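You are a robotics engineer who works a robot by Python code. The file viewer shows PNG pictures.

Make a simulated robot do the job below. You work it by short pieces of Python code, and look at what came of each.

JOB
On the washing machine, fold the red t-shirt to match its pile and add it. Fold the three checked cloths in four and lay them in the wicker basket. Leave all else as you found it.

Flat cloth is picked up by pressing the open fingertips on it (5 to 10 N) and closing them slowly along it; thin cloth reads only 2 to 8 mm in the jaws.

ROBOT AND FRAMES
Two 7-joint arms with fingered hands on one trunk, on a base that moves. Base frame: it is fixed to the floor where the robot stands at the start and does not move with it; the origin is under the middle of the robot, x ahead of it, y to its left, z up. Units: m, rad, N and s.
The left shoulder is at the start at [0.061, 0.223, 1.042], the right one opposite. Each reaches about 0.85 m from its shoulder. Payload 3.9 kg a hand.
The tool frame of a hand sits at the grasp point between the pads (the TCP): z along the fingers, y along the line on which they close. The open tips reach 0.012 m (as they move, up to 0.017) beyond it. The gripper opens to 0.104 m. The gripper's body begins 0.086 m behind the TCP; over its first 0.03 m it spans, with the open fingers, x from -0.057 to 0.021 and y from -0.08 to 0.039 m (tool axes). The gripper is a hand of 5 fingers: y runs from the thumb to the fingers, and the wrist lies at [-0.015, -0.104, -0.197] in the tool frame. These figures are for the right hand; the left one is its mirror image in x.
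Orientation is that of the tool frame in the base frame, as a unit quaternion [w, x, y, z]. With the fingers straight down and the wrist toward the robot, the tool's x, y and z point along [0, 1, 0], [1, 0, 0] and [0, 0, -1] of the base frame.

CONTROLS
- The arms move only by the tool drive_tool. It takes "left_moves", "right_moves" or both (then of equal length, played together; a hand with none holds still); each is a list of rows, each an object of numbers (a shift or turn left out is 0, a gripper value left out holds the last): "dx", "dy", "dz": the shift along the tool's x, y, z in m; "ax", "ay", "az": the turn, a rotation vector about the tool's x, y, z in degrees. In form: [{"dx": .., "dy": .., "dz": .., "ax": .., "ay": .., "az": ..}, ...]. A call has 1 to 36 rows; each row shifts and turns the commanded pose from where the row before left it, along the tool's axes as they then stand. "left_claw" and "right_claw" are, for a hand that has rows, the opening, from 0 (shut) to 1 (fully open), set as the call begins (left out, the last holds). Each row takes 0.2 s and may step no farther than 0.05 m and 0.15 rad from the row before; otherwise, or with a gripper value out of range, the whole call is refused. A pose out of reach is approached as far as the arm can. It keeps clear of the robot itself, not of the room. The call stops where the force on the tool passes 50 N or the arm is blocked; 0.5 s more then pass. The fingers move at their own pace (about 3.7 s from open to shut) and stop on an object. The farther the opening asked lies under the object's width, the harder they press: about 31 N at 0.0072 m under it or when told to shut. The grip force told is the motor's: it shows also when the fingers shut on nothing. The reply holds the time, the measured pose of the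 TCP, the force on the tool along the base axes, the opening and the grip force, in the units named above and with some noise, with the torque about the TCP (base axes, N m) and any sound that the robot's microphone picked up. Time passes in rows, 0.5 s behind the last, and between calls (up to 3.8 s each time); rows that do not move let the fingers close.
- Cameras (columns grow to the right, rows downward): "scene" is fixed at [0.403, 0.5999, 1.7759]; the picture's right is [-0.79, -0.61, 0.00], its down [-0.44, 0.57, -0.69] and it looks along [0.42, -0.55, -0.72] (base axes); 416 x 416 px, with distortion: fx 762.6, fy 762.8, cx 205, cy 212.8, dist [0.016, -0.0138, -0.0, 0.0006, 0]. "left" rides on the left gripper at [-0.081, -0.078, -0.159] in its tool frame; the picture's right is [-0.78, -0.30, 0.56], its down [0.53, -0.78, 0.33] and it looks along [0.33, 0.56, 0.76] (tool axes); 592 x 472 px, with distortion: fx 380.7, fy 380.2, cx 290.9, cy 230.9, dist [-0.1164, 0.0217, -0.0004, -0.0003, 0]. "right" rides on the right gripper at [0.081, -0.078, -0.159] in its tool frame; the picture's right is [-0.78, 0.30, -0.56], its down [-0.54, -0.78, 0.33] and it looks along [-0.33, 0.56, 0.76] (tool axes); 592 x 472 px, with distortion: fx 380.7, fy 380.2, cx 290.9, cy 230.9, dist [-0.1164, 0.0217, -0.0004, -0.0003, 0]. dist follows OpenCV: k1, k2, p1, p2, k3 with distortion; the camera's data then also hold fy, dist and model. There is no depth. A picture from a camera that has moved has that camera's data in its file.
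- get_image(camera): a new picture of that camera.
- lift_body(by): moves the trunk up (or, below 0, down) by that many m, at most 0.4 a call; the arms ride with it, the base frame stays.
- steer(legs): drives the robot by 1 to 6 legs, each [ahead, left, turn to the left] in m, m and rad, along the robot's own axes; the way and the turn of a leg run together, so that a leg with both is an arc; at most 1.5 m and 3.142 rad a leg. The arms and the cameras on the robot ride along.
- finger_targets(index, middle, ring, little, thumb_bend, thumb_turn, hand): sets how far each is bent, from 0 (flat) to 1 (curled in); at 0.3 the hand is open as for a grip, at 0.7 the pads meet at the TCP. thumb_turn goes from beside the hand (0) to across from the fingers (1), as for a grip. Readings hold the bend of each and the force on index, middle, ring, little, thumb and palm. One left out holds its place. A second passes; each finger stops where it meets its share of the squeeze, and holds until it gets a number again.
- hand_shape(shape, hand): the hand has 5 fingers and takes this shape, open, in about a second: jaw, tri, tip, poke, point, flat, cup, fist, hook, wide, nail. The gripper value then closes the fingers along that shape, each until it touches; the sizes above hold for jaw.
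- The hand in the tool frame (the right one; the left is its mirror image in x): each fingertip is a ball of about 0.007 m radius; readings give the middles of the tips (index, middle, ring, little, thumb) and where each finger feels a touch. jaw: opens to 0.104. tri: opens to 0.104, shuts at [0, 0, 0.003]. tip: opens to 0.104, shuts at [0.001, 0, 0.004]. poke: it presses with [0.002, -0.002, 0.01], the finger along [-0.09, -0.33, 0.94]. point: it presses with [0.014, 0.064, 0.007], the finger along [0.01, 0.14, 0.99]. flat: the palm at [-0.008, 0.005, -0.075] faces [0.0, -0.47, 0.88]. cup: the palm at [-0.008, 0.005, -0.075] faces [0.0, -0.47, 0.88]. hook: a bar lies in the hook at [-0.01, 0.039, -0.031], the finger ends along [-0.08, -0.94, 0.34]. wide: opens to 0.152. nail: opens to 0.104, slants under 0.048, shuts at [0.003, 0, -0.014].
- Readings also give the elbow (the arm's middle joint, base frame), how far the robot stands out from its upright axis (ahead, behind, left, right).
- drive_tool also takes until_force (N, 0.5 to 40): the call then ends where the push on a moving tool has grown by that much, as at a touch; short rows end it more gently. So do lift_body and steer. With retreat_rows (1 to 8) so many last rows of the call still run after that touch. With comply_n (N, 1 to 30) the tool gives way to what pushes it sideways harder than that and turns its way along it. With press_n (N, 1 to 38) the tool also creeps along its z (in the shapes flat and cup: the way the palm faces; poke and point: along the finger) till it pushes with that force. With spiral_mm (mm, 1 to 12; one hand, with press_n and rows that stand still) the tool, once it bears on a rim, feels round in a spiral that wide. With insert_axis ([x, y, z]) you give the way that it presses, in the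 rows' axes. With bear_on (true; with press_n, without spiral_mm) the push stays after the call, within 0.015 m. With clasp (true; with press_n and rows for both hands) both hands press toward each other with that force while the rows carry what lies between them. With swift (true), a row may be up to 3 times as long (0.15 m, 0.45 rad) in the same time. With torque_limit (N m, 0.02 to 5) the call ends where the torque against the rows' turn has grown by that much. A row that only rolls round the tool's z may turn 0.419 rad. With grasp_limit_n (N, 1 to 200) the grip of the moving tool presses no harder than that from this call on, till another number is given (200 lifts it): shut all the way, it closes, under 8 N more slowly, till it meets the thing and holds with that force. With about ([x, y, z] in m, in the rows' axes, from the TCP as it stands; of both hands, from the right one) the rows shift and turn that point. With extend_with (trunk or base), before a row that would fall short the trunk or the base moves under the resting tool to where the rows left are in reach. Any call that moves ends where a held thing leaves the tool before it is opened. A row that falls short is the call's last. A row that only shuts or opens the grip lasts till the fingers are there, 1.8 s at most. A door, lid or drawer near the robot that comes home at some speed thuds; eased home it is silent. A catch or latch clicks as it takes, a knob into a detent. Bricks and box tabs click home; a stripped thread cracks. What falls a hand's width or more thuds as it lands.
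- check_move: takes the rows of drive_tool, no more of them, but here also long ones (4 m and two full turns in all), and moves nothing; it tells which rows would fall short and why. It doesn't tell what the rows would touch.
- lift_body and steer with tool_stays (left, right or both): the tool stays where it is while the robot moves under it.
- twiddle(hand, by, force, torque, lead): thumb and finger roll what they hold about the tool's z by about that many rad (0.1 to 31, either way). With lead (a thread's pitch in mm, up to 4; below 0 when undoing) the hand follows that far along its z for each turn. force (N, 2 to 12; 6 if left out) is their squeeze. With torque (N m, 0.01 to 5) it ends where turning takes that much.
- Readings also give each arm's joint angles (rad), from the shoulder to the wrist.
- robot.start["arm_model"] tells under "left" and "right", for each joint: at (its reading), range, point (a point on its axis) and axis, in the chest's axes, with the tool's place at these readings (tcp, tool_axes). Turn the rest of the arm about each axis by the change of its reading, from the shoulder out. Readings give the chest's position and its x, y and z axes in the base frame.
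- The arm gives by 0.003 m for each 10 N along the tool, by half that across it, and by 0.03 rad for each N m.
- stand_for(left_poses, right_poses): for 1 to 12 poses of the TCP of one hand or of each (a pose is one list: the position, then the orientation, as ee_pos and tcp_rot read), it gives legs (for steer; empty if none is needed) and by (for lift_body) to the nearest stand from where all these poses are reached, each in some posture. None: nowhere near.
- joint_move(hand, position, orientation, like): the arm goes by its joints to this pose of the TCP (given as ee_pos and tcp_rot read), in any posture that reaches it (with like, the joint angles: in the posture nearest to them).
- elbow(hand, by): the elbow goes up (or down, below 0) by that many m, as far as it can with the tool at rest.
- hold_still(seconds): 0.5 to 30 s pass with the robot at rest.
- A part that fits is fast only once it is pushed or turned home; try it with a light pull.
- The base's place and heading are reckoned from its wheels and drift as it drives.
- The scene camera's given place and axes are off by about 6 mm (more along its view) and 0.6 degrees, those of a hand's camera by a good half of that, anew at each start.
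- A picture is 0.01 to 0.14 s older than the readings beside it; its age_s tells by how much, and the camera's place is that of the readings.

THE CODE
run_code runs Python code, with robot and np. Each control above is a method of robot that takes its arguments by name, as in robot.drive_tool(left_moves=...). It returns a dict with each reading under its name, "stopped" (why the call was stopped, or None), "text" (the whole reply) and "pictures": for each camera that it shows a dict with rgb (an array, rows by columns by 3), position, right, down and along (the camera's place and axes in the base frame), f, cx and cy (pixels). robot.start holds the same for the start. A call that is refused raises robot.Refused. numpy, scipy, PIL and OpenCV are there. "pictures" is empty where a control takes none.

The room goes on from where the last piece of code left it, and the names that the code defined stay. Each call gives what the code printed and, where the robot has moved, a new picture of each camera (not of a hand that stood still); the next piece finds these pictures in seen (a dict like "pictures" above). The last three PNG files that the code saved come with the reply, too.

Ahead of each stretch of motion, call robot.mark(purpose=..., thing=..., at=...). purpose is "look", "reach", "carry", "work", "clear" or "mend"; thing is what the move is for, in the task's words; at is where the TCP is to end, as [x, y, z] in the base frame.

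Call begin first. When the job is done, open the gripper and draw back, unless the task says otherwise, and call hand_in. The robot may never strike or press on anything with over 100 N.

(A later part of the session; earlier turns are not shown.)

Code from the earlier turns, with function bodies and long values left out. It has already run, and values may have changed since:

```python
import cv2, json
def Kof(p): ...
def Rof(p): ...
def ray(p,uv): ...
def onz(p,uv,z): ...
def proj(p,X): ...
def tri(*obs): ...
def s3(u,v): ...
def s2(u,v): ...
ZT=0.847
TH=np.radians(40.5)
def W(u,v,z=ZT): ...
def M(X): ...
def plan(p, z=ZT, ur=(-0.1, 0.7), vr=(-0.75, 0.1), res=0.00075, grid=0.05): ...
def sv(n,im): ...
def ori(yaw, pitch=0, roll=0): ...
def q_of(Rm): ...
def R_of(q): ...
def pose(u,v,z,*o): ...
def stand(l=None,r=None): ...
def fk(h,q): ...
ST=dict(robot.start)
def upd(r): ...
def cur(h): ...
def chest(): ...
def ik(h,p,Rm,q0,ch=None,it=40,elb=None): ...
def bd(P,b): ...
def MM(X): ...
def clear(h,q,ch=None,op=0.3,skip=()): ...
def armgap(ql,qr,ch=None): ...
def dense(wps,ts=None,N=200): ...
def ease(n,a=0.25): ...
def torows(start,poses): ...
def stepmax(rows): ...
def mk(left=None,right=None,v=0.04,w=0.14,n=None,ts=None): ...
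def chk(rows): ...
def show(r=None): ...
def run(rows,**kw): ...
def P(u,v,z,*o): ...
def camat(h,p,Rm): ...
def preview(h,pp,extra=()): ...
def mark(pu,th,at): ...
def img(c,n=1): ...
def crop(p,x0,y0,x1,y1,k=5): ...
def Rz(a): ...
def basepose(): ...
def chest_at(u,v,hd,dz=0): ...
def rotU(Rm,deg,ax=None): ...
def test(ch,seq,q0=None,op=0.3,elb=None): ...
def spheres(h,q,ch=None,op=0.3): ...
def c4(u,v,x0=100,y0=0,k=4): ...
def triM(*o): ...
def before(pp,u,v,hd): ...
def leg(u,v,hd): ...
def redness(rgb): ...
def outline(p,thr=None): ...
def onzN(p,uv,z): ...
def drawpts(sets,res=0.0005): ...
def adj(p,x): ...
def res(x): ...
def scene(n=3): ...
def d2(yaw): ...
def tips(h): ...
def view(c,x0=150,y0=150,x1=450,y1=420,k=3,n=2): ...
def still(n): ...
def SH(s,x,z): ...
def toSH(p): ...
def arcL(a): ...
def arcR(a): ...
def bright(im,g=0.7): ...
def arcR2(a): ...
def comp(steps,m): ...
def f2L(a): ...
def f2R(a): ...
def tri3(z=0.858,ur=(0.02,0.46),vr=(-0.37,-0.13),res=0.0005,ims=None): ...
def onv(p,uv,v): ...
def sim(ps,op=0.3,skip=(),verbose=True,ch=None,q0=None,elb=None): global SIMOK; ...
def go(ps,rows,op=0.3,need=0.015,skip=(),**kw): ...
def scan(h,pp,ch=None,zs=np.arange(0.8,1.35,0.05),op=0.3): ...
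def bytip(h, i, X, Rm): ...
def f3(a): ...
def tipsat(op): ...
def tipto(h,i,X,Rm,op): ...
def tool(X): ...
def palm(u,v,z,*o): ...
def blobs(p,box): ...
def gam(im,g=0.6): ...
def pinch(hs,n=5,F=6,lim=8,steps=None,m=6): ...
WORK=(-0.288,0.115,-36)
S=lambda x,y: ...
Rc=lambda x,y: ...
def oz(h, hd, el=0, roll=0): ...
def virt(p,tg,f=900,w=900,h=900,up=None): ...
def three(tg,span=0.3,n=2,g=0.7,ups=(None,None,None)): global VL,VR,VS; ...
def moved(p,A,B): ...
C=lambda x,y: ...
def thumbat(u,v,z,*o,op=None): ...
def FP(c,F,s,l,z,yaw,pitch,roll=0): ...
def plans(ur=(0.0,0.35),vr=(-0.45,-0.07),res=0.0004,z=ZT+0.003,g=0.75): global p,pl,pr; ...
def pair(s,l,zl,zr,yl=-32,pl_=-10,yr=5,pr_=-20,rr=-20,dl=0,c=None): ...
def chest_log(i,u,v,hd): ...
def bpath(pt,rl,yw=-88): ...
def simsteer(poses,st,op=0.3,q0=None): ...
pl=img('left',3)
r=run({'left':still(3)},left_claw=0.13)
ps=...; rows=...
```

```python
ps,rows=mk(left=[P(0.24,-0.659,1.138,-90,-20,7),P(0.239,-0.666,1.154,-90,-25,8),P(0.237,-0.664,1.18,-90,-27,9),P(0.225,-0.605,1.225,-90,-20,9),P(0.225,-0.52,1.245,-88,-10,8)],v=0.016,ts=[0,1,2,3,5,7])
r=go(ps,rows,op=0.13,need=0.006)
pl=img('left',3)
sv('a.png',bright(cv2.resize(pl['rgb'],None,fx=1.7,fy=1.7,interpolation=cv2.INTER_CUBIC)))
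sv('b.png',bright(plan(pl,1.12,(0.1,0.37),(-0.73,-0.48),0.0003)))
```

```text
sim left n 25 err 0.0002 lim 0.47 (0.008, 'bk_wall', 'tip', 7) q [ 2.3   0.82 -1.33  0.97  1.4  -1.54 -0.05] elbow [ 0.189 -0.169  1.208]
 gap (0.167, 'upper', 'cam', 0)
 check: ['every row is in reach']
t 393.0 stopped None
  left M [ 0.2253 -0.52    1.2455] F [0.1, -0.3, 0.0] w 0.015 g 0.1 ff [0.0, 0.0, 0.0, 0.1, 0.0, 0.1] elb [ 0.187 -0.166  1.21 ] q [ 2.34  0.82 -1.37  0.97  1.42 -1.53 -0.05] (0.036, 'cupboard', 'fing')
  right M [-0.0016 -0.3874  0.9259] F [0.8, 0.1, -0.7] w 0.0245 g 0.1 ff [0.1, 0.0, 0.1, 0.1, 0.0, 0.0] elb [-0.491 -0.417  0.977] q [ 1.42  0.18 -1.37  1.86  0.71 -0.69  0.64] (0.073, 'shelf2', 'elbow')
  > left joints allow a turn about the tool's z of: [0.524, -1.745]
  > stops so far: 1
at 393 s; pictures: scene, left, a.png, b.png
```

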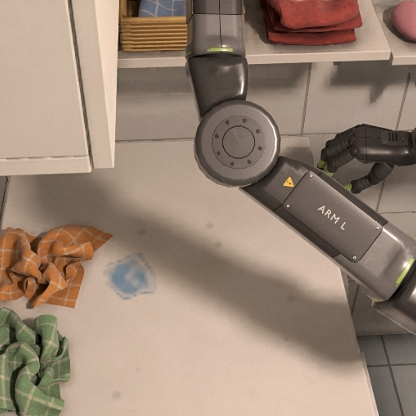

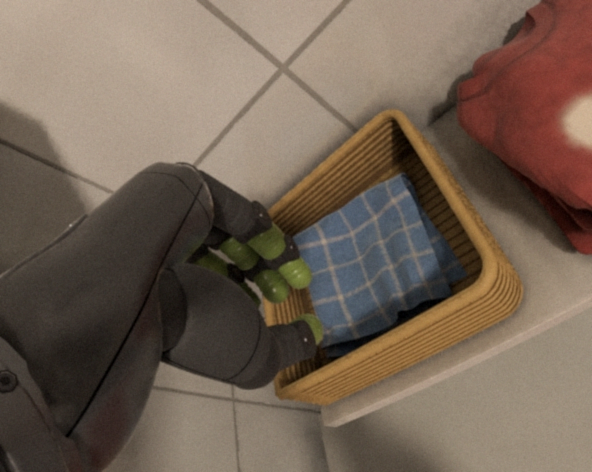

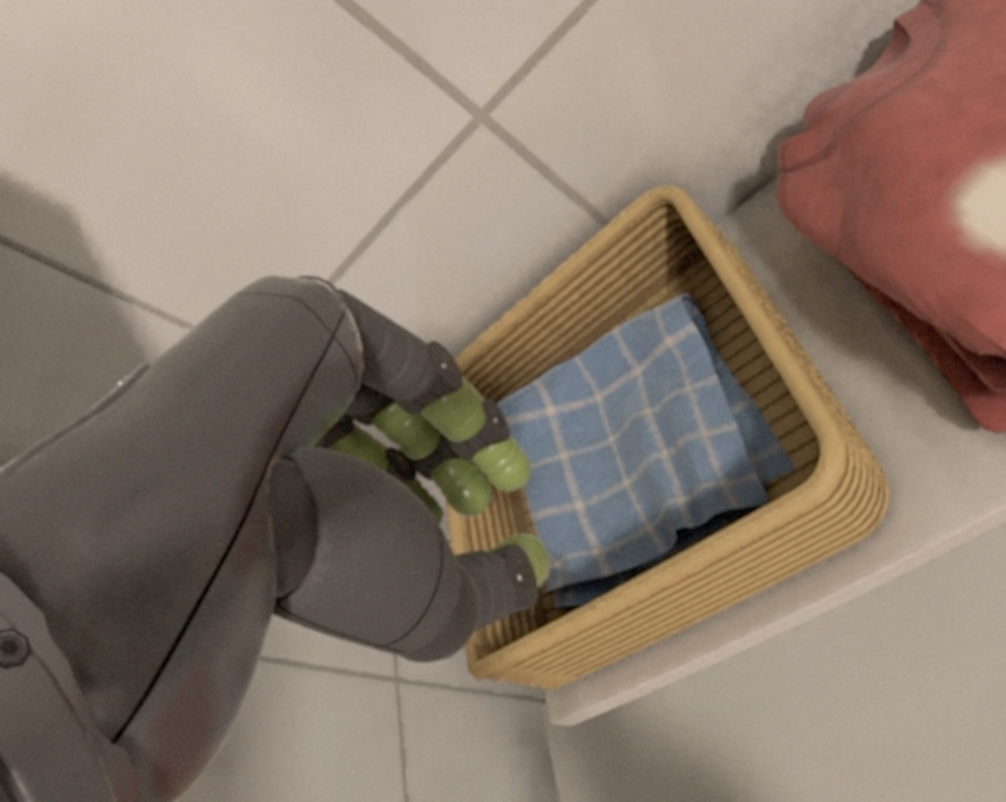

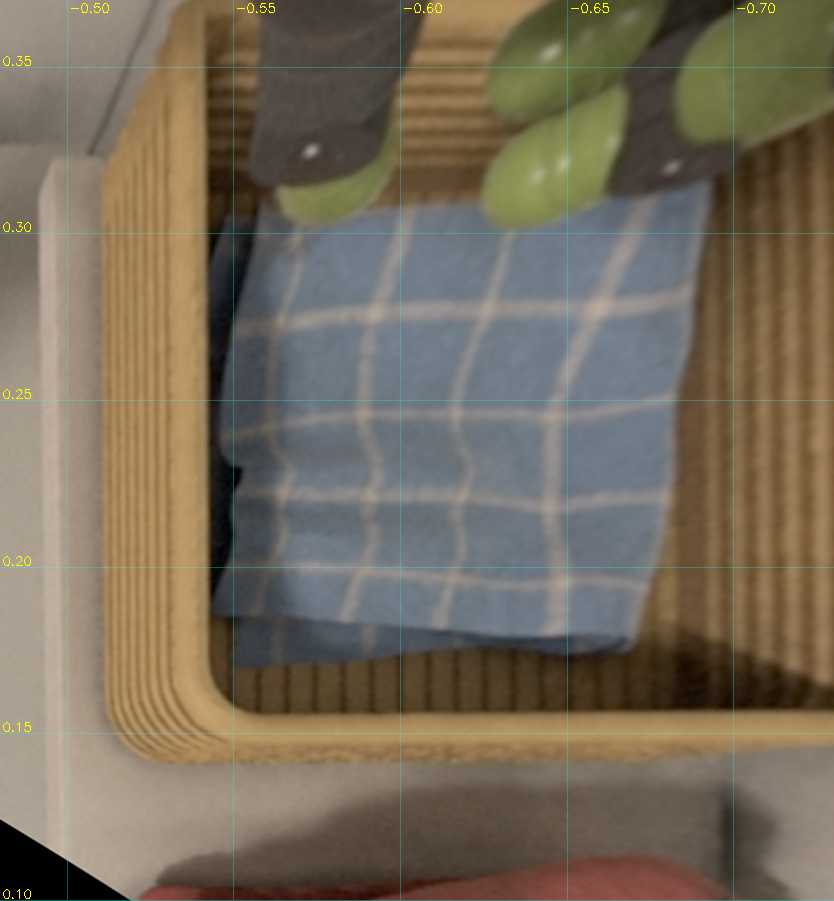

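```python
p=scene(8);pr=img('right',4)
sv('a.png',bright(plan(p,ZT+0.008,(0.33,0.58),(-0.43,0.02),0.00035),0.75))
sv('b.png',bright(crop(p,0,210,130,416,6),0.7))
v=virt(pr,W(0.45,-0.25,0.87),2200,1100,500);sv('c.png',bright(v['rgb'],0.7))
```

```text
at 393 s; pictures: a.png, b.png, c.png
```

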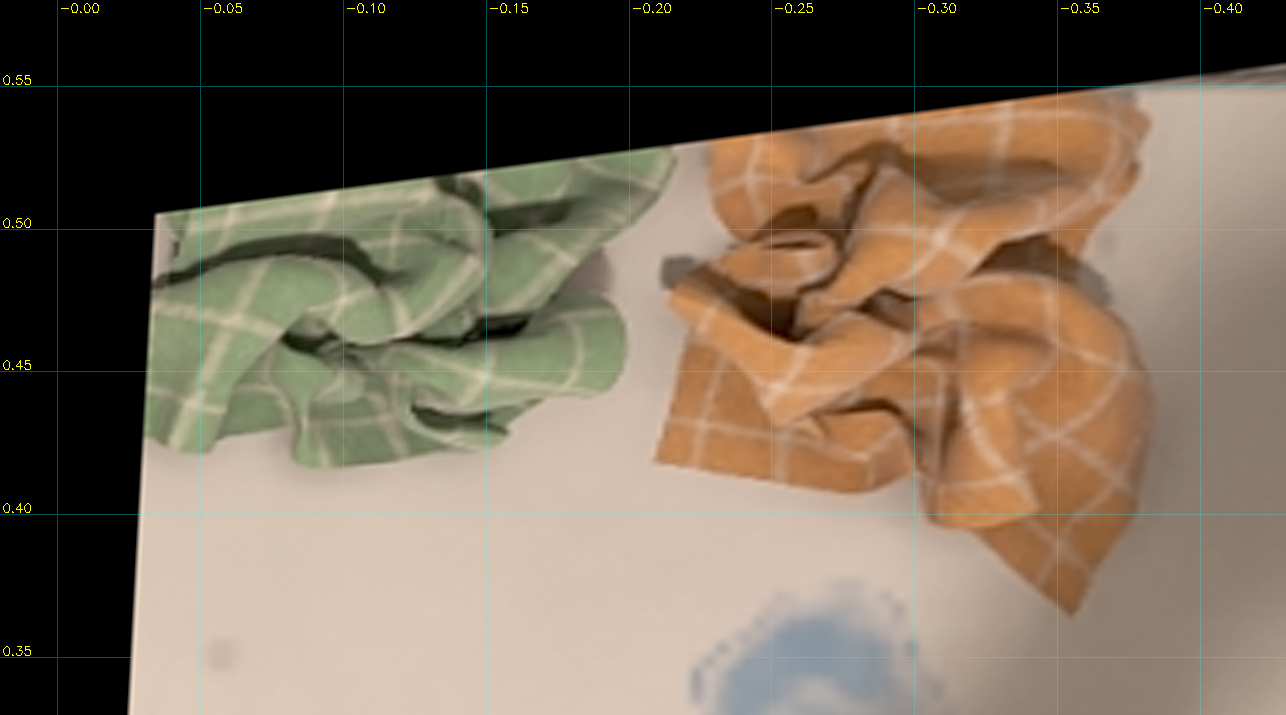

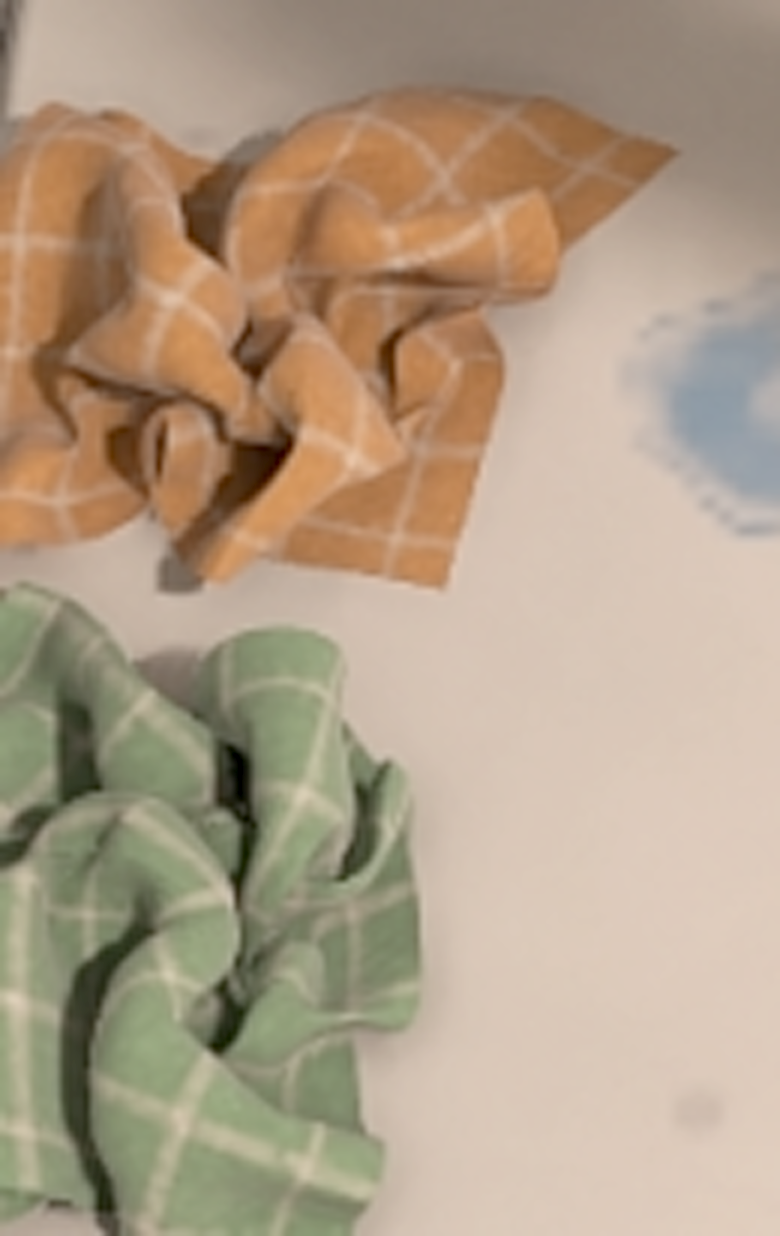

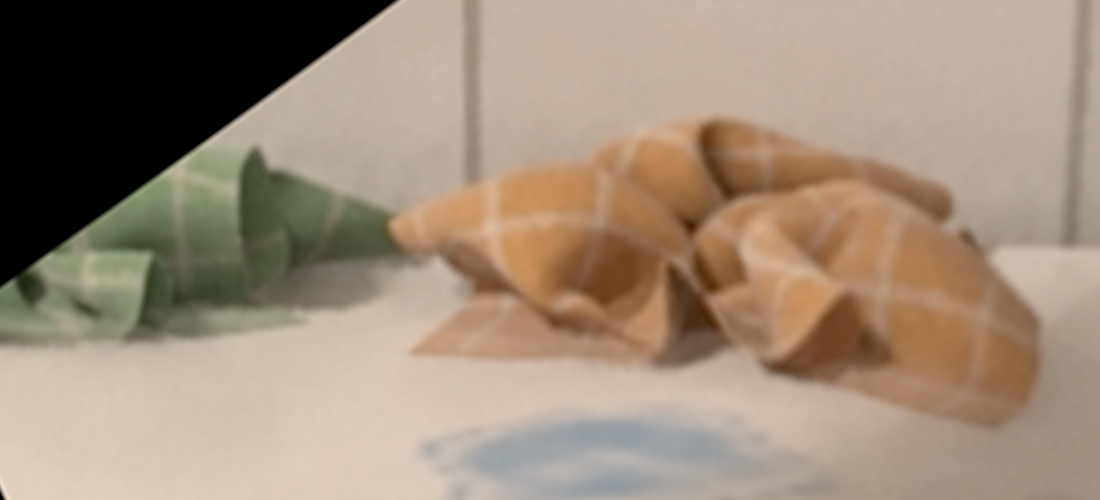

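```python
OP=0.42
def th(h,u,v,z,*o,op=None): return tipto(h,4,W(u,v,z),ori(*o),OP if op is None else op)
Lc=P(0.30,-0.24,1.0,-65,-25,0)
ps,rows=mk(left=[P(0.235,-0.42,1.215,-85,-12,8),P(0.27,-0.31,1.10,-72,-20,4),Lc],v=0.035)
qs=sim(ps,OP);chk(rows)
qs=simsteer({'left':Lc,'right':cur('right')},WORK,q0=qs)
ch=chest_at(*WORK)
qs=test(ch,[{'left':th('left',0.426,-0.231,0.859,-60,-33),'right':th('right',0.386,-0.349,0.859,-5,-36)},
 {'left':th('left',0.33,-0.19,0.859,-50,-28),'right':th('right',0.29,-0.355,0.859,-3,-32)},
 {'left':th('left',0.22,-0.13,0.859,-25,-12),'right':th('right',0.18,-0.345,0.859,2,-14)},
 {'left':th('left',0.22,-0.13,0.859,-24,-1),'right':th('right',0.18,-0.345,0.859,2,-1)}],q0=qs,op=OP)
```

```text
sim left n 15 err 0.0001 lim 0.30 (0.023, 'cupboard', 'knuck', 5) q [ 2.26  2.2  -1.57  2.21  1.31 -1.07  0.26] elbow [0.176 0.178 0.976]
 gap (0.194, 'upper', 'cam', 0)
 check: ['every row is in reach']
 l e0.000 (0.024, 'sink', 'elbow') q[ 2.3  2.2 -1.6  2.2  1.3 -1.1  0.3] el[0.18 0.18 0.98] | r e0.000 (0.073, 'shelf2', 'elbow') q[ 1.4  0.2 -1.4  1.8  0.7 -0.7  0.6] el[-0.49 -0.42  0.98] | (0.267, 'upper', 'cam')
 l e0.000 (0.084, 'sink', 'elbow') q[ 2.3  1.8 -1.8  2.1  1.2 -0.9  0.5] el[0.22 0.21 1.04] | r e0.000 (0.067, 'shelf2', 'elbow') q[ 1.4  0.4 -1.3  1.9  0.7 -0.7  0.7] el[-0.49 -0.42  0.98] | (0.28, 'cam', 'knuck')
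 l e0.000 (0.13, 'cupboard', 'fore') q[ 2.2  1.4 -1.9  2.   1.1 -0.7  0.8] el[0.23 0.23 1.1 ] | r e0.000 (0.065, 'shelf2', 'elbow') q[ 1.4  0.7 -1.3  2.   0.7 -0.7  0.7] el[-0.49 -0.42  0.98] | (0.28, 'cam', 'knuck')
 l e0.000 (0.129, 'cupboard', 'fore') q[ 2.1  0.9 -1.9  1.7  1.1 -0.6  0.9] el[0.22 0.23 1.14] | r e0.000 (0.069, 'shelf2', 'elbow') q[ 1.3  1.  -1.2  2.1  0.7 -0.6  0.7] el[-0.49 -0.42  1.  ] | (0.28, 'cam', 'knuck')
 l e0.000 (0.129, 'cupboard', 'fore') q[ 2.1  0.5 -1.9  1.5  1.2 -0.5  0.8] el[0.2  0.23 1.16] | r e0.000 (0.087, 'shelf1', 'knuck') q[ 1.2  1.4 -1.2  2.2  0.7 -0.5  0.8] el[-0.5  -0.4   1.04] | (0.28, 'cam', 'knuck')
 l e0.000 (0.04, 'machine', 'thumbbase') q[ 1.8  0.4 -2.1  0.9  1.1 -0.   0.9] el[0.2  0.17 1.08] | r e0.039 (0.036, 'machine', 'thumbbase') q[ 1.5 -0.2 -0.9  0.2  1.7 -0.3 -0.9] el[-0.08 -0.23  1.01] | (0.047, 'cam', 'cam')
 l e0.000 (0.044, 'machine', 'thumbbase') q[ 1.5  0.6 -1.5  1.5  0.5 -0.8  1.1] el[0.21 0.24 1.01] | r e0.000 (0.041, 'machine', 'thumbbase') q[ 1.4  0.3 -1.2  1.   1.1 -0.4  0.1] el[-0.18 -0.34  0.98] | (0.072, 'cam', 'cam')
 l e0.000 (0.053, 'machine', 'thumbbase') q[ 1.5  0.5 -1.4  1.8  0.6 -1.6  1.4] el[0.2  0.22 1.01] | r e0.000 (0.052, 'machine', 'thumbbase') q[ 1.5  0.6 -1.3  1.4  1.2 -0.8  0.1] el[-0.24 -0.38  1.01] | (0.048, 'cam', 'cam')
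 l e0.000 (0.056, 'machine', 'thumbbase') q[ 1.5  0.5 -1.4  1.7  0.8 -1.6  1.3] el[0.2  0.21 1.02] | r e0.000 (0.056, 'machine', 'thumbbase') q[ 1.6  0.4 -1.3  1.1  1.4 -1.   0. ] el[-0.2  -0.36  1.03] | (0.031, 'cam', 'cam')
at 393 s; pictures: scene
```

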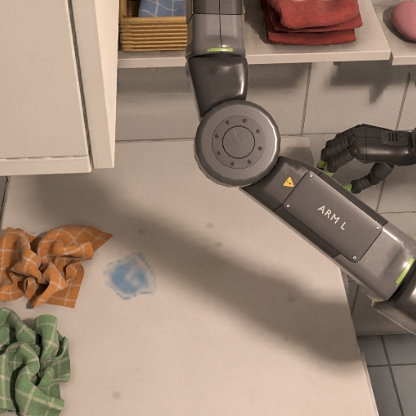

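```python
q0={h:ST[h+'_joint angles'] for h in('left','right')}
for st in((-0.283,0.10,-28),(-0.283,0.105,-24)):
    ch=chest_at(*st);print(st)
    test(ch,[{'left':P(0.25,-0.28,1.08,-75,-22),'right':cur('right')},{'left':th('left',0.426,-0.231,0.859,-60,-33),'right':th('right',0.386,-0.349,0.859,-14,-40)},
 {'left':th('left',0.22,-0.13,0.859,-24,-1),'right':th('right',0.18,-0.345,0.859,2,-1)},
 {'left':P(0.07,-0.13,1.08,-30,-10),'right':P(0.05,-0.345,1.08,10,-10)},
 {'left':P(-0.02,-0.135,0.97,-30,-10),'right':P(-0.04,-0.35,0.97,12,-10)},
 {'left':P(0.13,-0.115,0.868,-20,-2),'right':P(0.10,-0.33,0.868,5,-2)}],q0=q0,op=0.3)
```

```text
(-0.283, 0.1, -28)
 l e0.000 (0.068, 'cupboard', 'fore') q[ 1.9  0.2 -1.3  1.2  1.5 -0.9  0.2] el[0.17 0.17 1.13] | r e0.000 (0.074, 'shelf2', 'elbow') q[ 1.   1.6 -1.1  2.3  0.5 -0.4  1.1] el[-0.49 -0.41  1.08] | (0.262, 'tip', 'fing')
 l e0.000 (0.04, 'machine', 'thumbbase') q[ 1.5  0.2 -1.4  0.7  1.6 -0.3 -0.2] el[0.17 0.16 1.01] | r e0.000 (0.035, 'machine', 'thumbbase') q[ 1.4  0.2 -1.1  0.9  0.3 -0.4  0.8] el[-0.1  -0.31  0.96] | (0.034, 'cam', 'cam')
 l e0.000 (0.056, 'machine', 'thumbbase') q[ 1.6  0.4 -1.4  1.6  0.8 -1.5  1.3] el[0.19 0.22 1.03] | r e0.000 (0.056, 'machine', 'thumbbase') q[ 1.6  0.7 -1.4  1.4  1.3 -1.   0.2] el[-0.2  -0.41  1.04] | (0.031, 'cam', 'cam')
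 l e0.000 (0.182, 'cupboard', 'elbow') q[ 2.   0.2 -1.2  2.   1.1 -2.   1.6] el[0.16 0.16 1.16] | r e0.000 (0.039, 'shelf2', 'elbow') q[ 1.9  1.1 -1.2  1.8  1.7 -1.3  0.1] el[-0.34 -0.44  1.1 ] | (0.086, 'cam', 'cam')
 l e0.000 (0.167, 'machine', 'thumbbase') q[ 1.9 -0.  -1.4  2.1  1.1 -2.   2. ] el[0.13 0.1  1.14] | r e0.000 (0.06, 'shelf2', 'elbow') q[ 1.6  1.5 -1.2  2.2  1.8 -1.  -0. ] el[-0.46 -0.42  1.07] | (0.09, 'cam', 'cam')
 l e0.000 (0.061, 'machine', 'thumbbase') q[ 1.7  0.3 -1.6  2.   0.9 -1.7  1.8] el[0.18 0.2  1.08] | r e0.000 (0.041, 'shelf2', 'elbow') q[ 1.5  1.  -1.4  1.9  1.3 -1.   0.3] el[-0.3  -0.44  1.04] | (0.042, 'cam', 'cam')
(-0.283, 0.105, -24)
 l e0.000 (0.068, 'cupboard', 'fore') q[ 1.9  0.1 -1.3  1.   1.5 -0.9  0.1] el[0.15 0.17 1.13] | r e0.000 (0.083, 'shelf2', 'elbow') q[ 1.   1.8 -1.1  2.3  0.3 -0.3  1.3] el[-0.49 -0.4   1.11] | (0.262, 'tip', 'fing')
 l e0.000 (0.04, 'machine', 'thumbbase') q[ 1.5 -0.  -1.2  0.4  1.7 -0.4 -0.6] el[0.14 0.14 1.01] | r e0.000 (0.035, 'machine', 'thumbbase') q[ 1.3  0.3 -1.   1.   0.2 -0.4  0.8] el[-0.1  -0.32  0.95] | (0.034, 'cam', 'cam')
 l e0.000 (0.056, 'machine', 'thumbbase') q[ 1.7  0.3 -1.5  1.5  0.9 -1.4  1.3] el[0.17 0.22 1.05] | r e0.000 (0.056, 'machine', 'thumbbase') q[ 1.5  0.8 -1.3  1.5  1.3 -1.   0.2] el[-0.19 -0.41  1.03] | (0.031, 'cam', 'cam')
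 l e0.000 (0.197, 'cupboard', 'elbow') q[ 2.   0.1 -1.2  1.9  1.2 -1.9  1.5] el[0.14 0.18 1.18] | r e0.000 (0.039, 'shelf2', 'elbow') q[ 1.8  1.2 -1.1  1.9  1.7 -1.3  0.1] el[-0.33 -0.44  1.09] | (0.086, 'cam', 'cam')
 l e0.000 (0.167, 'machine', 'thumbbase') q[ 1.9 -0.1 -1.4  2.1  1.1 -2.   1.9] el[0.12 0.11 1.14] | r e0.000 (0.069, 'shelf2', 'elbow') q[ 1.6  1.6 -1.1  2.2  1.8 -1.  -0.1] el[-0.47 -0.41  1.08] | (0.09, 'cam', 'cam')
 l e0.000 (0.061, 'machine', 'thumbbase') q[ 1.7  0.2 -1.6  1.9  0.9 -1.7  1.7] el[0.17 0.21 1.07] | r e0.000 (0.042, 'shelf2', 'elbow') q[ 1.5  1.1 -1.3  1.9  1.3 -1.   0.3] el[-0.3  -0.44  1.03] | (0.042, 'cam', 'cam')
at 393 s; pictures: none, as the robot has not moved
```

```python
WORK=(-0.284,0.108,-29)
Lc=P(0.24,-0.29,1.09,-75,-22,0)
ps,rows=mk(left=[P(0.225,-0.41,1.205,-84,-14,6),Lc],v=0.035)
mark('reach','corner of the orange checked cloth',W(0.426,-0.231,0.875))
r=go(ps,rows,op=OP,left_claw=OP)
if r and not r['stopped']:
    simsteer({'left':Lc,'right':cur('right')},WORK)
    r=upd(robot.steer(legs=[leg(*WORK)],tool_stays='both'));show(r)
    b,t=basepose();print(np.round(M(b),3),np.degrees(t-TH))
```

```text
sim left n 11 err 0.0002 lim 0.38 (0.035, 'cupboard', 'knuck', 3) q [ 2.29  1.86 -1.36  2.13  1.49 -1.33  0.34] elbow [0.233 0.102 1.03 ]
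 gap (0.194, 'upper', 'cam', 0)
 check: ['every row is in reach']
t 395.6 stopped None
  left M [ 0.2372 -0.2894  1.0905] F [0.2, 0.0, -0.1] w 0.0435 g 0.1 ff [0.0, 0.0, 0.0, 0.0, 0.0, 0.1] elb [0.232 0.101 1.031] q [ 2.28  1.86 -1.35  2.14  1.49 -1.34  0.35] (0.071, 'cupboard', 'fore')
  right M [-0.0017 -0.3873  0.926 ] F [1.2, 0.0, -0.6] w 0.0245 g 0.0 ff [0.0, 0.0, 0.0, 0.1, 0.0, 0.0] elb [-0.491 -0.417  0.976] q [ 1.42  0.18 -1.37  1.85  0.71 -0.69  0.64] (0.074, 'shelf2', 'elbow')
  > left joints allow a turn about the tool's z of: [1.92, -1.047]
  > stops so far: 1
 l e0.000 (0.07, 'cupboard', 'fore') q[ 2.3  1.9 -1.4  2.1  1.5 -1.3  0.3] el[0.23 0.1  1.03] | r e0.000 (0.074, 'shelf2', 'elbow') q[ 1.4  0.2 -1.4  1.8  0.7 -0.7  0.6] el[-0.49 -0.42  0.98] | (0.255, 'tip', 'fing')
 l e0.000 (0.07, 'cupboard', 'fore') q[ 2.2  1.5 -1.5  2.   1.4 -1.1  0.5] el[0.25 0.14 1.09] | r e0.000 (0.062, 'shelf2', 'elbow') q[ 1.4  0.5 -1.3  2.   0.7 -0.7  0.7] el[-0.49 -0.43  0.98] | (0.255, 'tip', 'fing')
 l e0.000 (0.07, 'cupboard', 'fore') q[ 2.1  1.  -1.6  1.8  1.4 -0.9  0.5] el[0.24 0.16 1.14] | r e0.000 (0.055, 'shelf2', 'elbow') q[ 1.3  0.8 -1.2  2.1  0.7 -0.7  0.7] el[-0.49 -0.43  0.98] | (0.255, 'tip', 'fing')
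 l e0.000 (0.07, 'cupboard', 'fore') q[ 2.1  0.6 -1.6  1.5  1.5 -0.8  0.4] el[0.21 0.17 1.16] | r e0.000 (0.056, 'shelf2', 'elbow') q[ 1.2  1.2 -1.1  2.2  0.7 -0.6  0.8] el[-0.49 -0.43  1.01] | (0.255, 'tip', 'fing')
 l e0.000 (0.07, 'cupboard', 'fore') q[ 2.   0.2 -1.5  1.1  1.6 -0.8  0.2] el[0.16 0.17 1.16] | r e0.000 (0.082, 'shelf2', 'elbow') q[ 1.1  1.6 -1.1  2.3  0.6 -0.4  1. ] el[-0.5  -0.4   1.07] | (0.255, 'tip', 'fing')
t 403.2 stopped None
  left M [ 0.2385 -0.292   1.0906] F [0.3, -0.1, -0.1] w 0.0435 g 0.0 ff [0.1, 0.0, 0.0, 0.0, 0.1, 0.0] elb [0.166 0.168 1.157] q [ 1.99  0.2  -1.46  1.15  1.54 -0.82  0.25] (0.07, 'cupboard', 'fore')
  right M [-0.0005 -0.3908  0.9255] F [0.9, 1.3, -0.6] w 0.0245 g 0.1 ff [0.0, 0.1, 0.1, 0.0, 0.0, 0.1] elb [-0.494 -0.405  1.073] q [ 1.09  1.61 -1.08  2.28  0.57 -0.41  1.01] (0.077, 'shelf2', 'elbow')
  > stops so far: 1
[-0.282  0.109  0.   ] -29.098139876896614
at 403 s; pictures: scene, right, left
```

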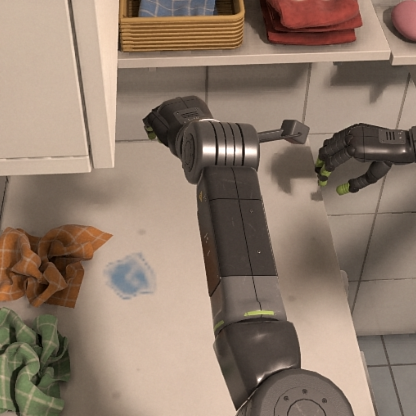

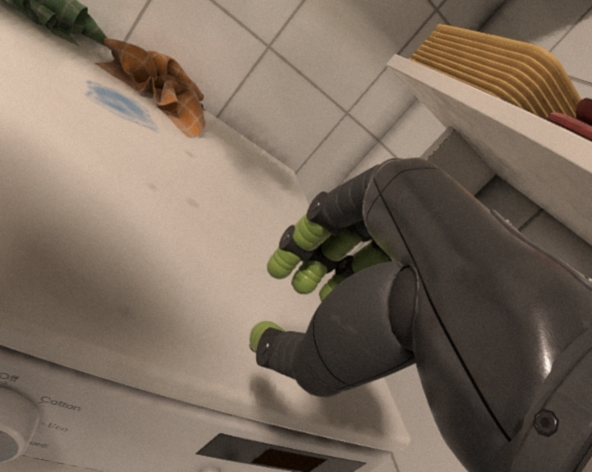

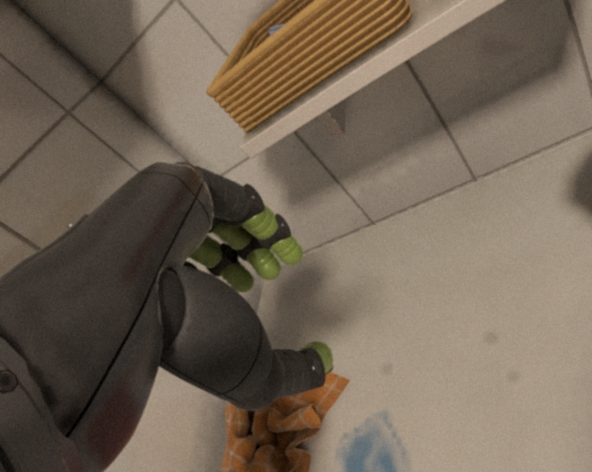

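```python
Lw=[th('left',0.35,-0.22,0.96,-64,-30),th('left',0.418,-0.228,0.88,-60,-33)]
Rw=[P(0.15,-0.385,0.93,-10,-36),P(0.30,-0.365,0.92,-12,-39),th('right',0.376,-0.349,0.88,-12,-40)]
fl=[th('left',0.29,-0.235,1.02,-68,-27)]+Lw
ps,rows=mk(left=fl,right=Rw,v=0.035,ts=[0,1,2,3])
mark('reach','corners of the orange checked cloth',Lw[-1][0])
r=go(ps,rows,op=OP,right_claw=OP)
plans(ur=(0.33,0.56),vr=(-0.43,-0.15),res=0.0003)
print(tips('left')[4],tips('right')[4])
```

```text
sim left n 18 err 0.0001 lim 0.61 (0.061, 'machine', 'thumbbase', 17) q [ 1.61  0.26 -1.56  0.82  1.46 -0.26  0.04] elbow [0.18  0.181 1.034]
 sim right n 18 err 0.0001 lim 0.25 (0.05, 'shelf2', 'elbow', 4) q [ 1.4   0.27 -1.15  0.91  0.39 -0.39  0.75] elbow [-0.112 -0.324  0.975]
 gap (0.043, 'cam', 'cam', 17)
 check: ['every row is in reach']
t 407.9 stopped None
  left M [ 0.4307 -0.2458  0.8989] F [0.0, -0.5, 0.2] w 0.0435 g 0.0 ff [0.0, 0.0, 0.1, 0.0, 0.1, 0.0] elb [0.184 0.189 1.037] q [ 1.62  0.28 -1.58  0.86  1.4  -0.26  0.13] (0.064, 'machine', 'thumbbase')
  right M [ 0.3969 -0.3531  0.9019] F [0.8, 1.0, -0.6] w 0.0432 g 0.0 ff [0.0, 0.0, 0.0, 0.0, 0.0, 0.0] elb [-0.114 -0.325  0.973] q [ 1.39  0.29 -1.13  0.95  0.38 -0.41  0.75] (0.059, 'machine', 'thumbbase')
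  > left joints allow a turn about the tool's z of: [0.0, 0.0]
  > right joints allow a turn about the tool's z of: [1.396, -0.175]
  > stops so far: 1
[ 0.4192 -0.2252  0.8799] [ 0.3766 -0.3487  0.8805]
at 408 s; pictures: scene, right, left, a.png, b.png, c.png
```

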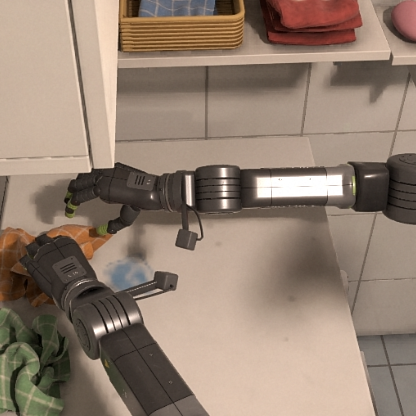

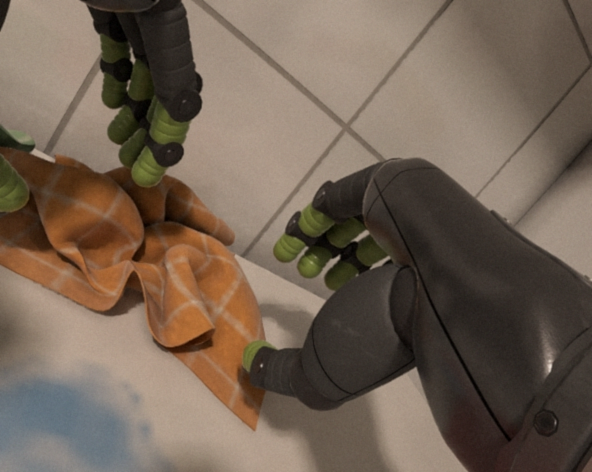

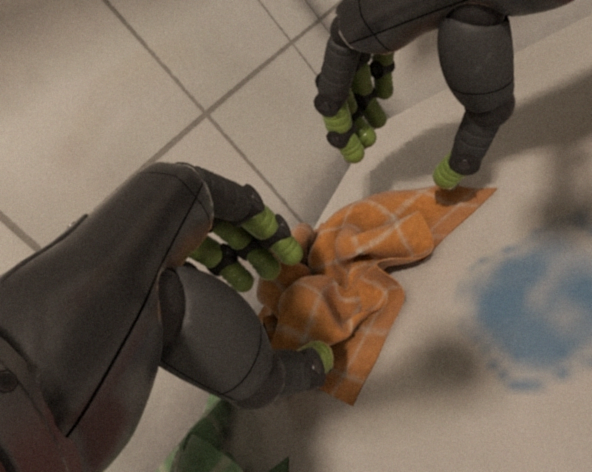

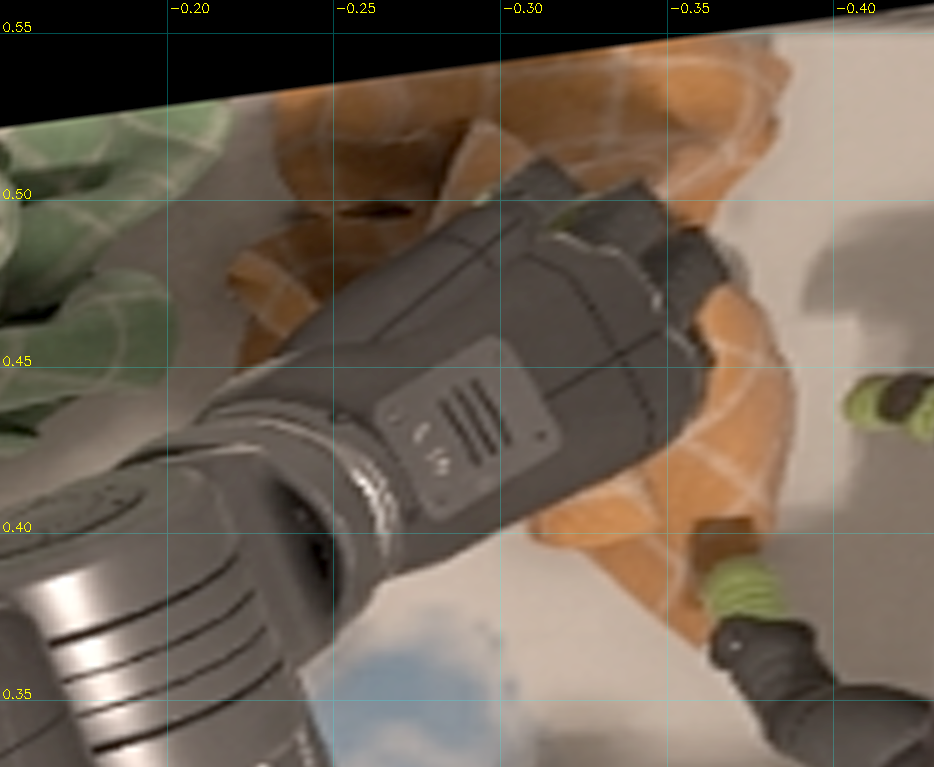

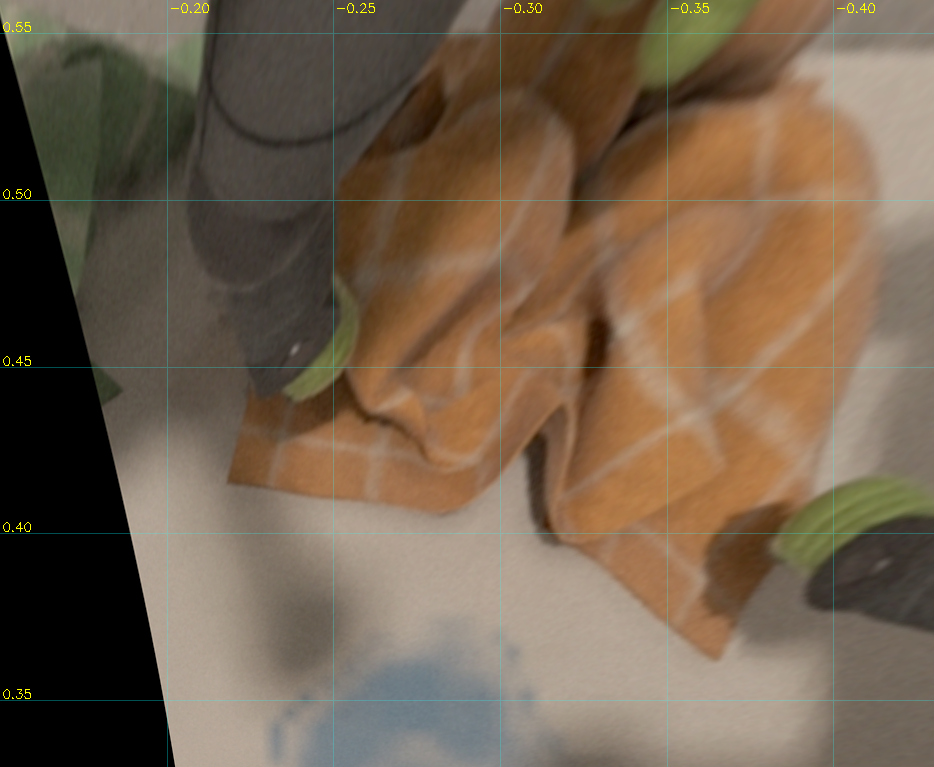

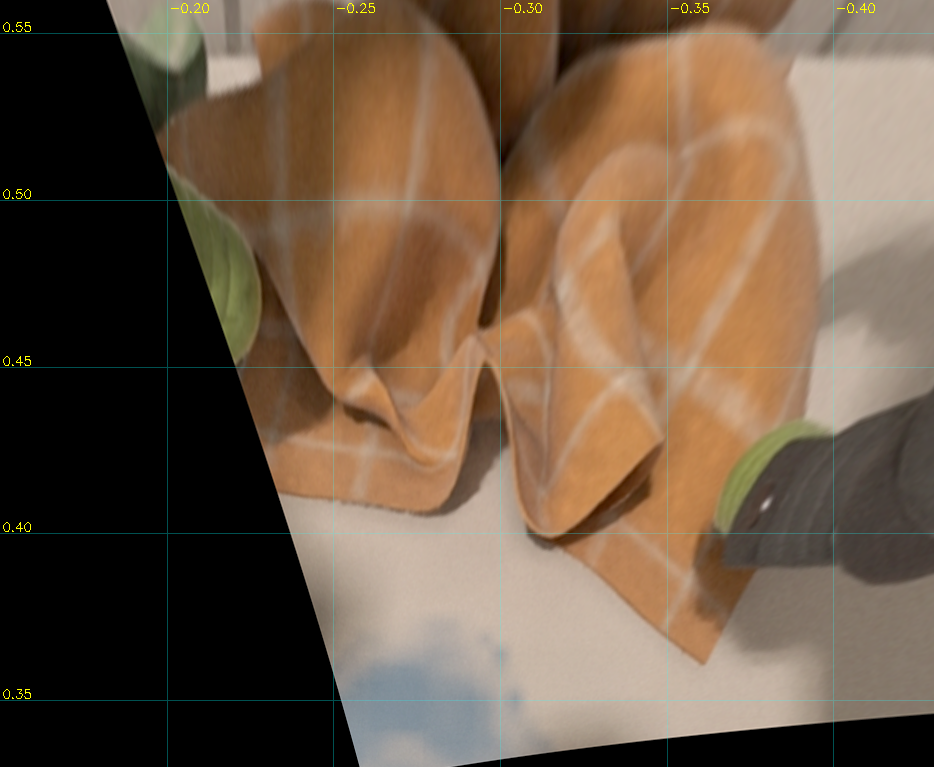

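```python
Lw=[th('left',0.4215,-0.2385,0.868,-60,-33),th('left',0.422,-0.2415,0.858,-60,-33)]
Rw=[th('right',0.382,-0.3525,0.868,-12,-40),th('right',0.3835,-0.353,0.858,-12,-40)]
ps,rows=mk(left=Lw,right=Rw,v=0.006,ts=[0,1,2])
r=go(ps,rows,op=OP)
print(tips('left')[4],tips('right')[4])
plans(ur=(0.33,0.56),vr=(-0.43,-0.15),res=0.0003)
```

```text
sim left n 8 err 0.0002 lim 0.59 (0.039, 'machine', 'thumbbase', 7) q [ 1.56  0.19 -1.51  0.7   1.57 -0.25 -0.13] elbow [0.173 0.159 1.017]
 sim right n 8 err 0.0001 lim 0.64 (0.034, 'machine', 'thumbbase', 7) q [ 1.38  0.24 -1.14  0.83  0.38 -0.33  0.74] elbow [-0.104 -0.314  0.967]
 gap (0.033, 'cam', 'cam', 6)
 check: ['every row is in reach']
t 410.0 stopped None
  left M [ 0.4343 -0.2622  0.8772] F [-0.2, -0.1, 1.5] w 0.0432 g 0.1 ff [0.0, 0.0, 0.0, 0.0, 1.0, 0.0] elb [0.172 0.162 1.018] q [ 1.56  0.2  -1.5   0.71  1.56 -0.26 -0.13] (0.042, 'machine', 'thumbbase')
  right M [ 0.4043 -0.3574  0.8801] F [0.9, 0.9, 0.1] w 0.0432 g 0.0 ff [0.0, 0.0, 0.0, 0.0, 0.0, 0.0] elb [-0.107 -0.314  0.967] q [ 1.37  0.24 -1.13  0.84  0.37 -0.34  0.74] (0.036, 'machine', 'thumbbase')
  > left joints allow a turn about the tool's z of: [0.0, 0.0]
  > right joints allow a turn about the tool's z of: [1.222, -0.175]
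  > stops so far: 1
[ 0.4235 -0.2435  0.8589] [ 0.3848 -0.3525  0.8592]
at 410 s; pictures: scene, right, left, a.png, b.png, c.png
```

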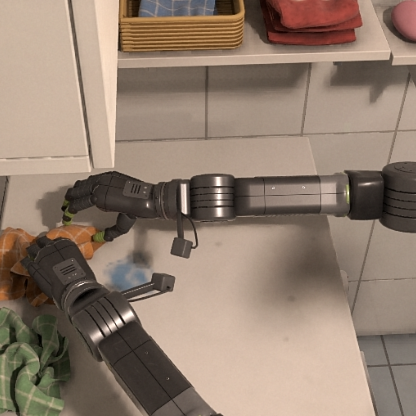

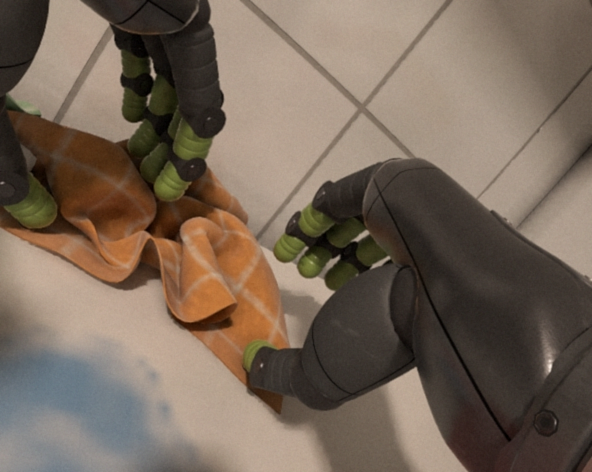

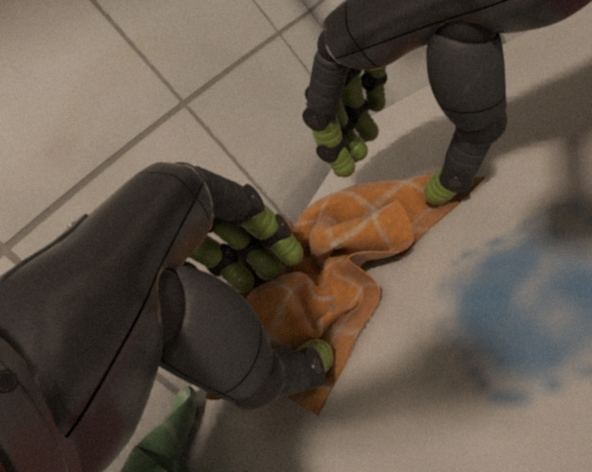

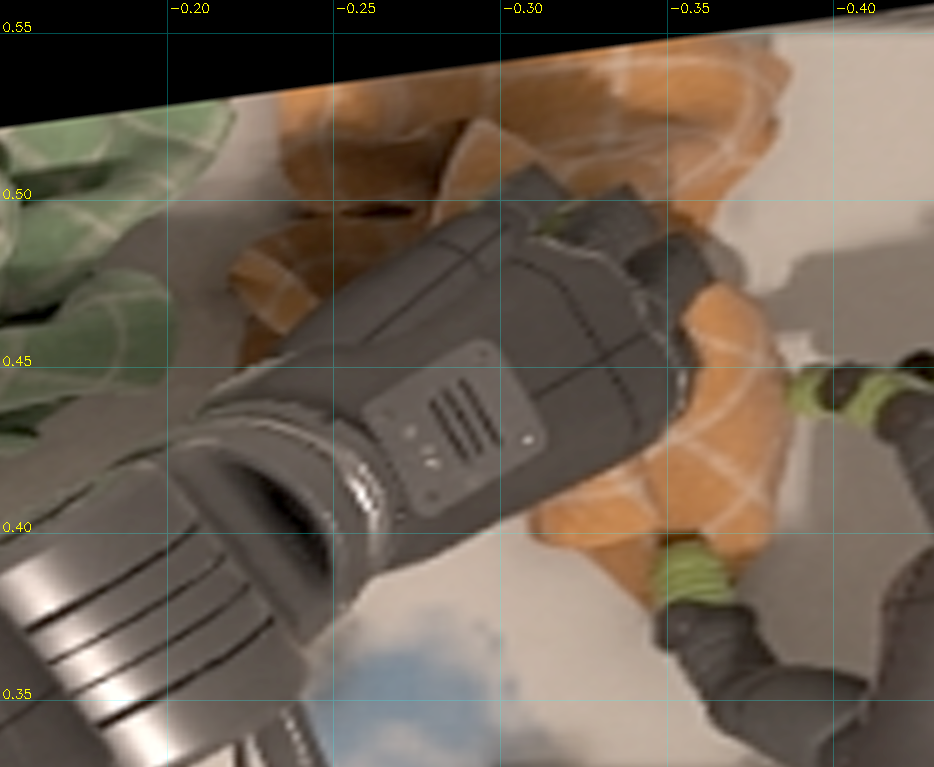

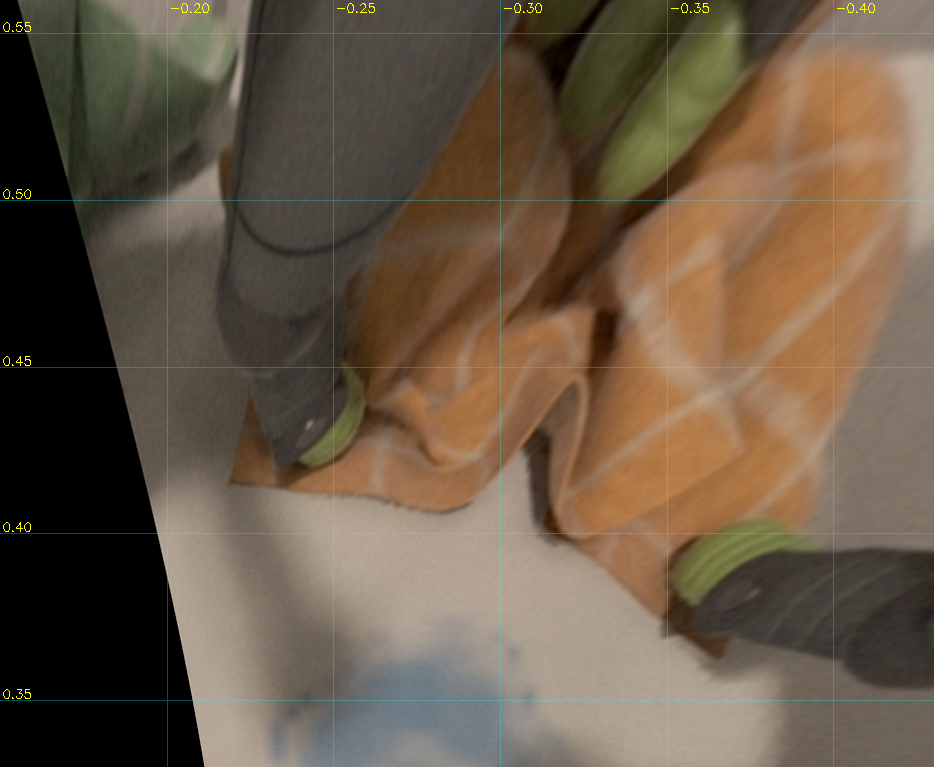

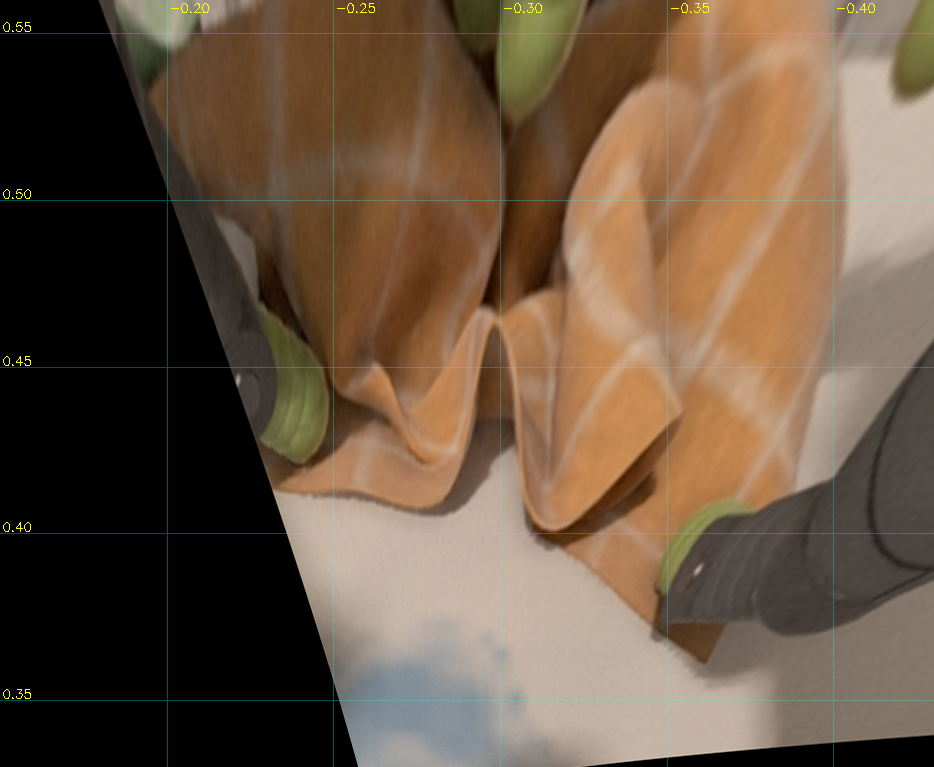

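```python
def thz(h): return tips(h)[4]
a,b=thz('left'),thz('right')
Lw=[th('left',0.420,-0.2405,0.8566,-60,-33),th('left',0.33,-0.195,0.8566,-48,-27),th('left',0.225,-0.135,0.8566,-26,-15)]
Rw=[th('right',0.381,-0.353,0.8563,-12,-40),th('right',0.29,-0.355,0.8563,-6,-31),th('right',0.185,-0.35,0.8563,3,-15)]
ps,rows=mk(left=Lw,right=Rw,v=0.018,ts=[0,0.35,3,6])
mark('work','orange checked cloth (spread it)',Lw[-1][0])
r=go(ps,rows,op=OP)
print(tips('left')[4],tips('right')[4])
plans(ur=(0.14,0.52),vr=(-0.43,-0.06),res=0.0004)
```

```text
sim left n 19 err 0.0002 lim 0.49 (0.038, 'machine', 'thumbbase', 1) q [ 1.47  0.39 -1.39  1.78  0.47 -1.52  1.37] elbow [0.187 0.226 0.996]
 sim right n 19 err 0.0001 lim 0.64 (0.032, 'machine', 'thumbbase', 1) q [ 1.54  0.79 -1.42  1.53  1.23 -0.7   0.28] elbow [-0.237 -0.421  1.027]
 gap (0.034, 'cam', 'cam', 0)
 check: ['every row is in reach']
t 414.3 stopped None
  left M [ 0.2485 -0.1478  0.8706] F [1.2, 0.2, 5.1] w 0.0442 g 0.0 ff [0.0, 0.0, 0.0, 0.1, 1.9, 0.0] elb [0.186 0.225 0.999] q [ 1.48  0.39 -1.39  1.79  0.48 -1.53  1.37] (0.048, 'sink', 'elbow')
  right M [ 0.212  -0.3502  0.8703] F [1.5, 1.3, 4.9] w 0.0445 g 0.1 ff [0.0, 0.1, 0.0, 0.0, 0.0, 0.0] elb [-0.239 -0.421  1.032] q [ 1.55  0.79 -1.43  1.52  1.26 -0.7   0.26] (0.053, 'machine', 'thumbbase')
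  > left joints allow a turn about the tool's z of: [3.665, -1.92]
  > right joints allow a turn about the tool's z of: [2.793, -1.571]
  > stops so far: 1
[ 0.2226 -0.1353  0.8598] [ 0.1842 -0.352   0.8598]
at 414 s; pictures: scene, right, left, a.png, b.png, c.png
```

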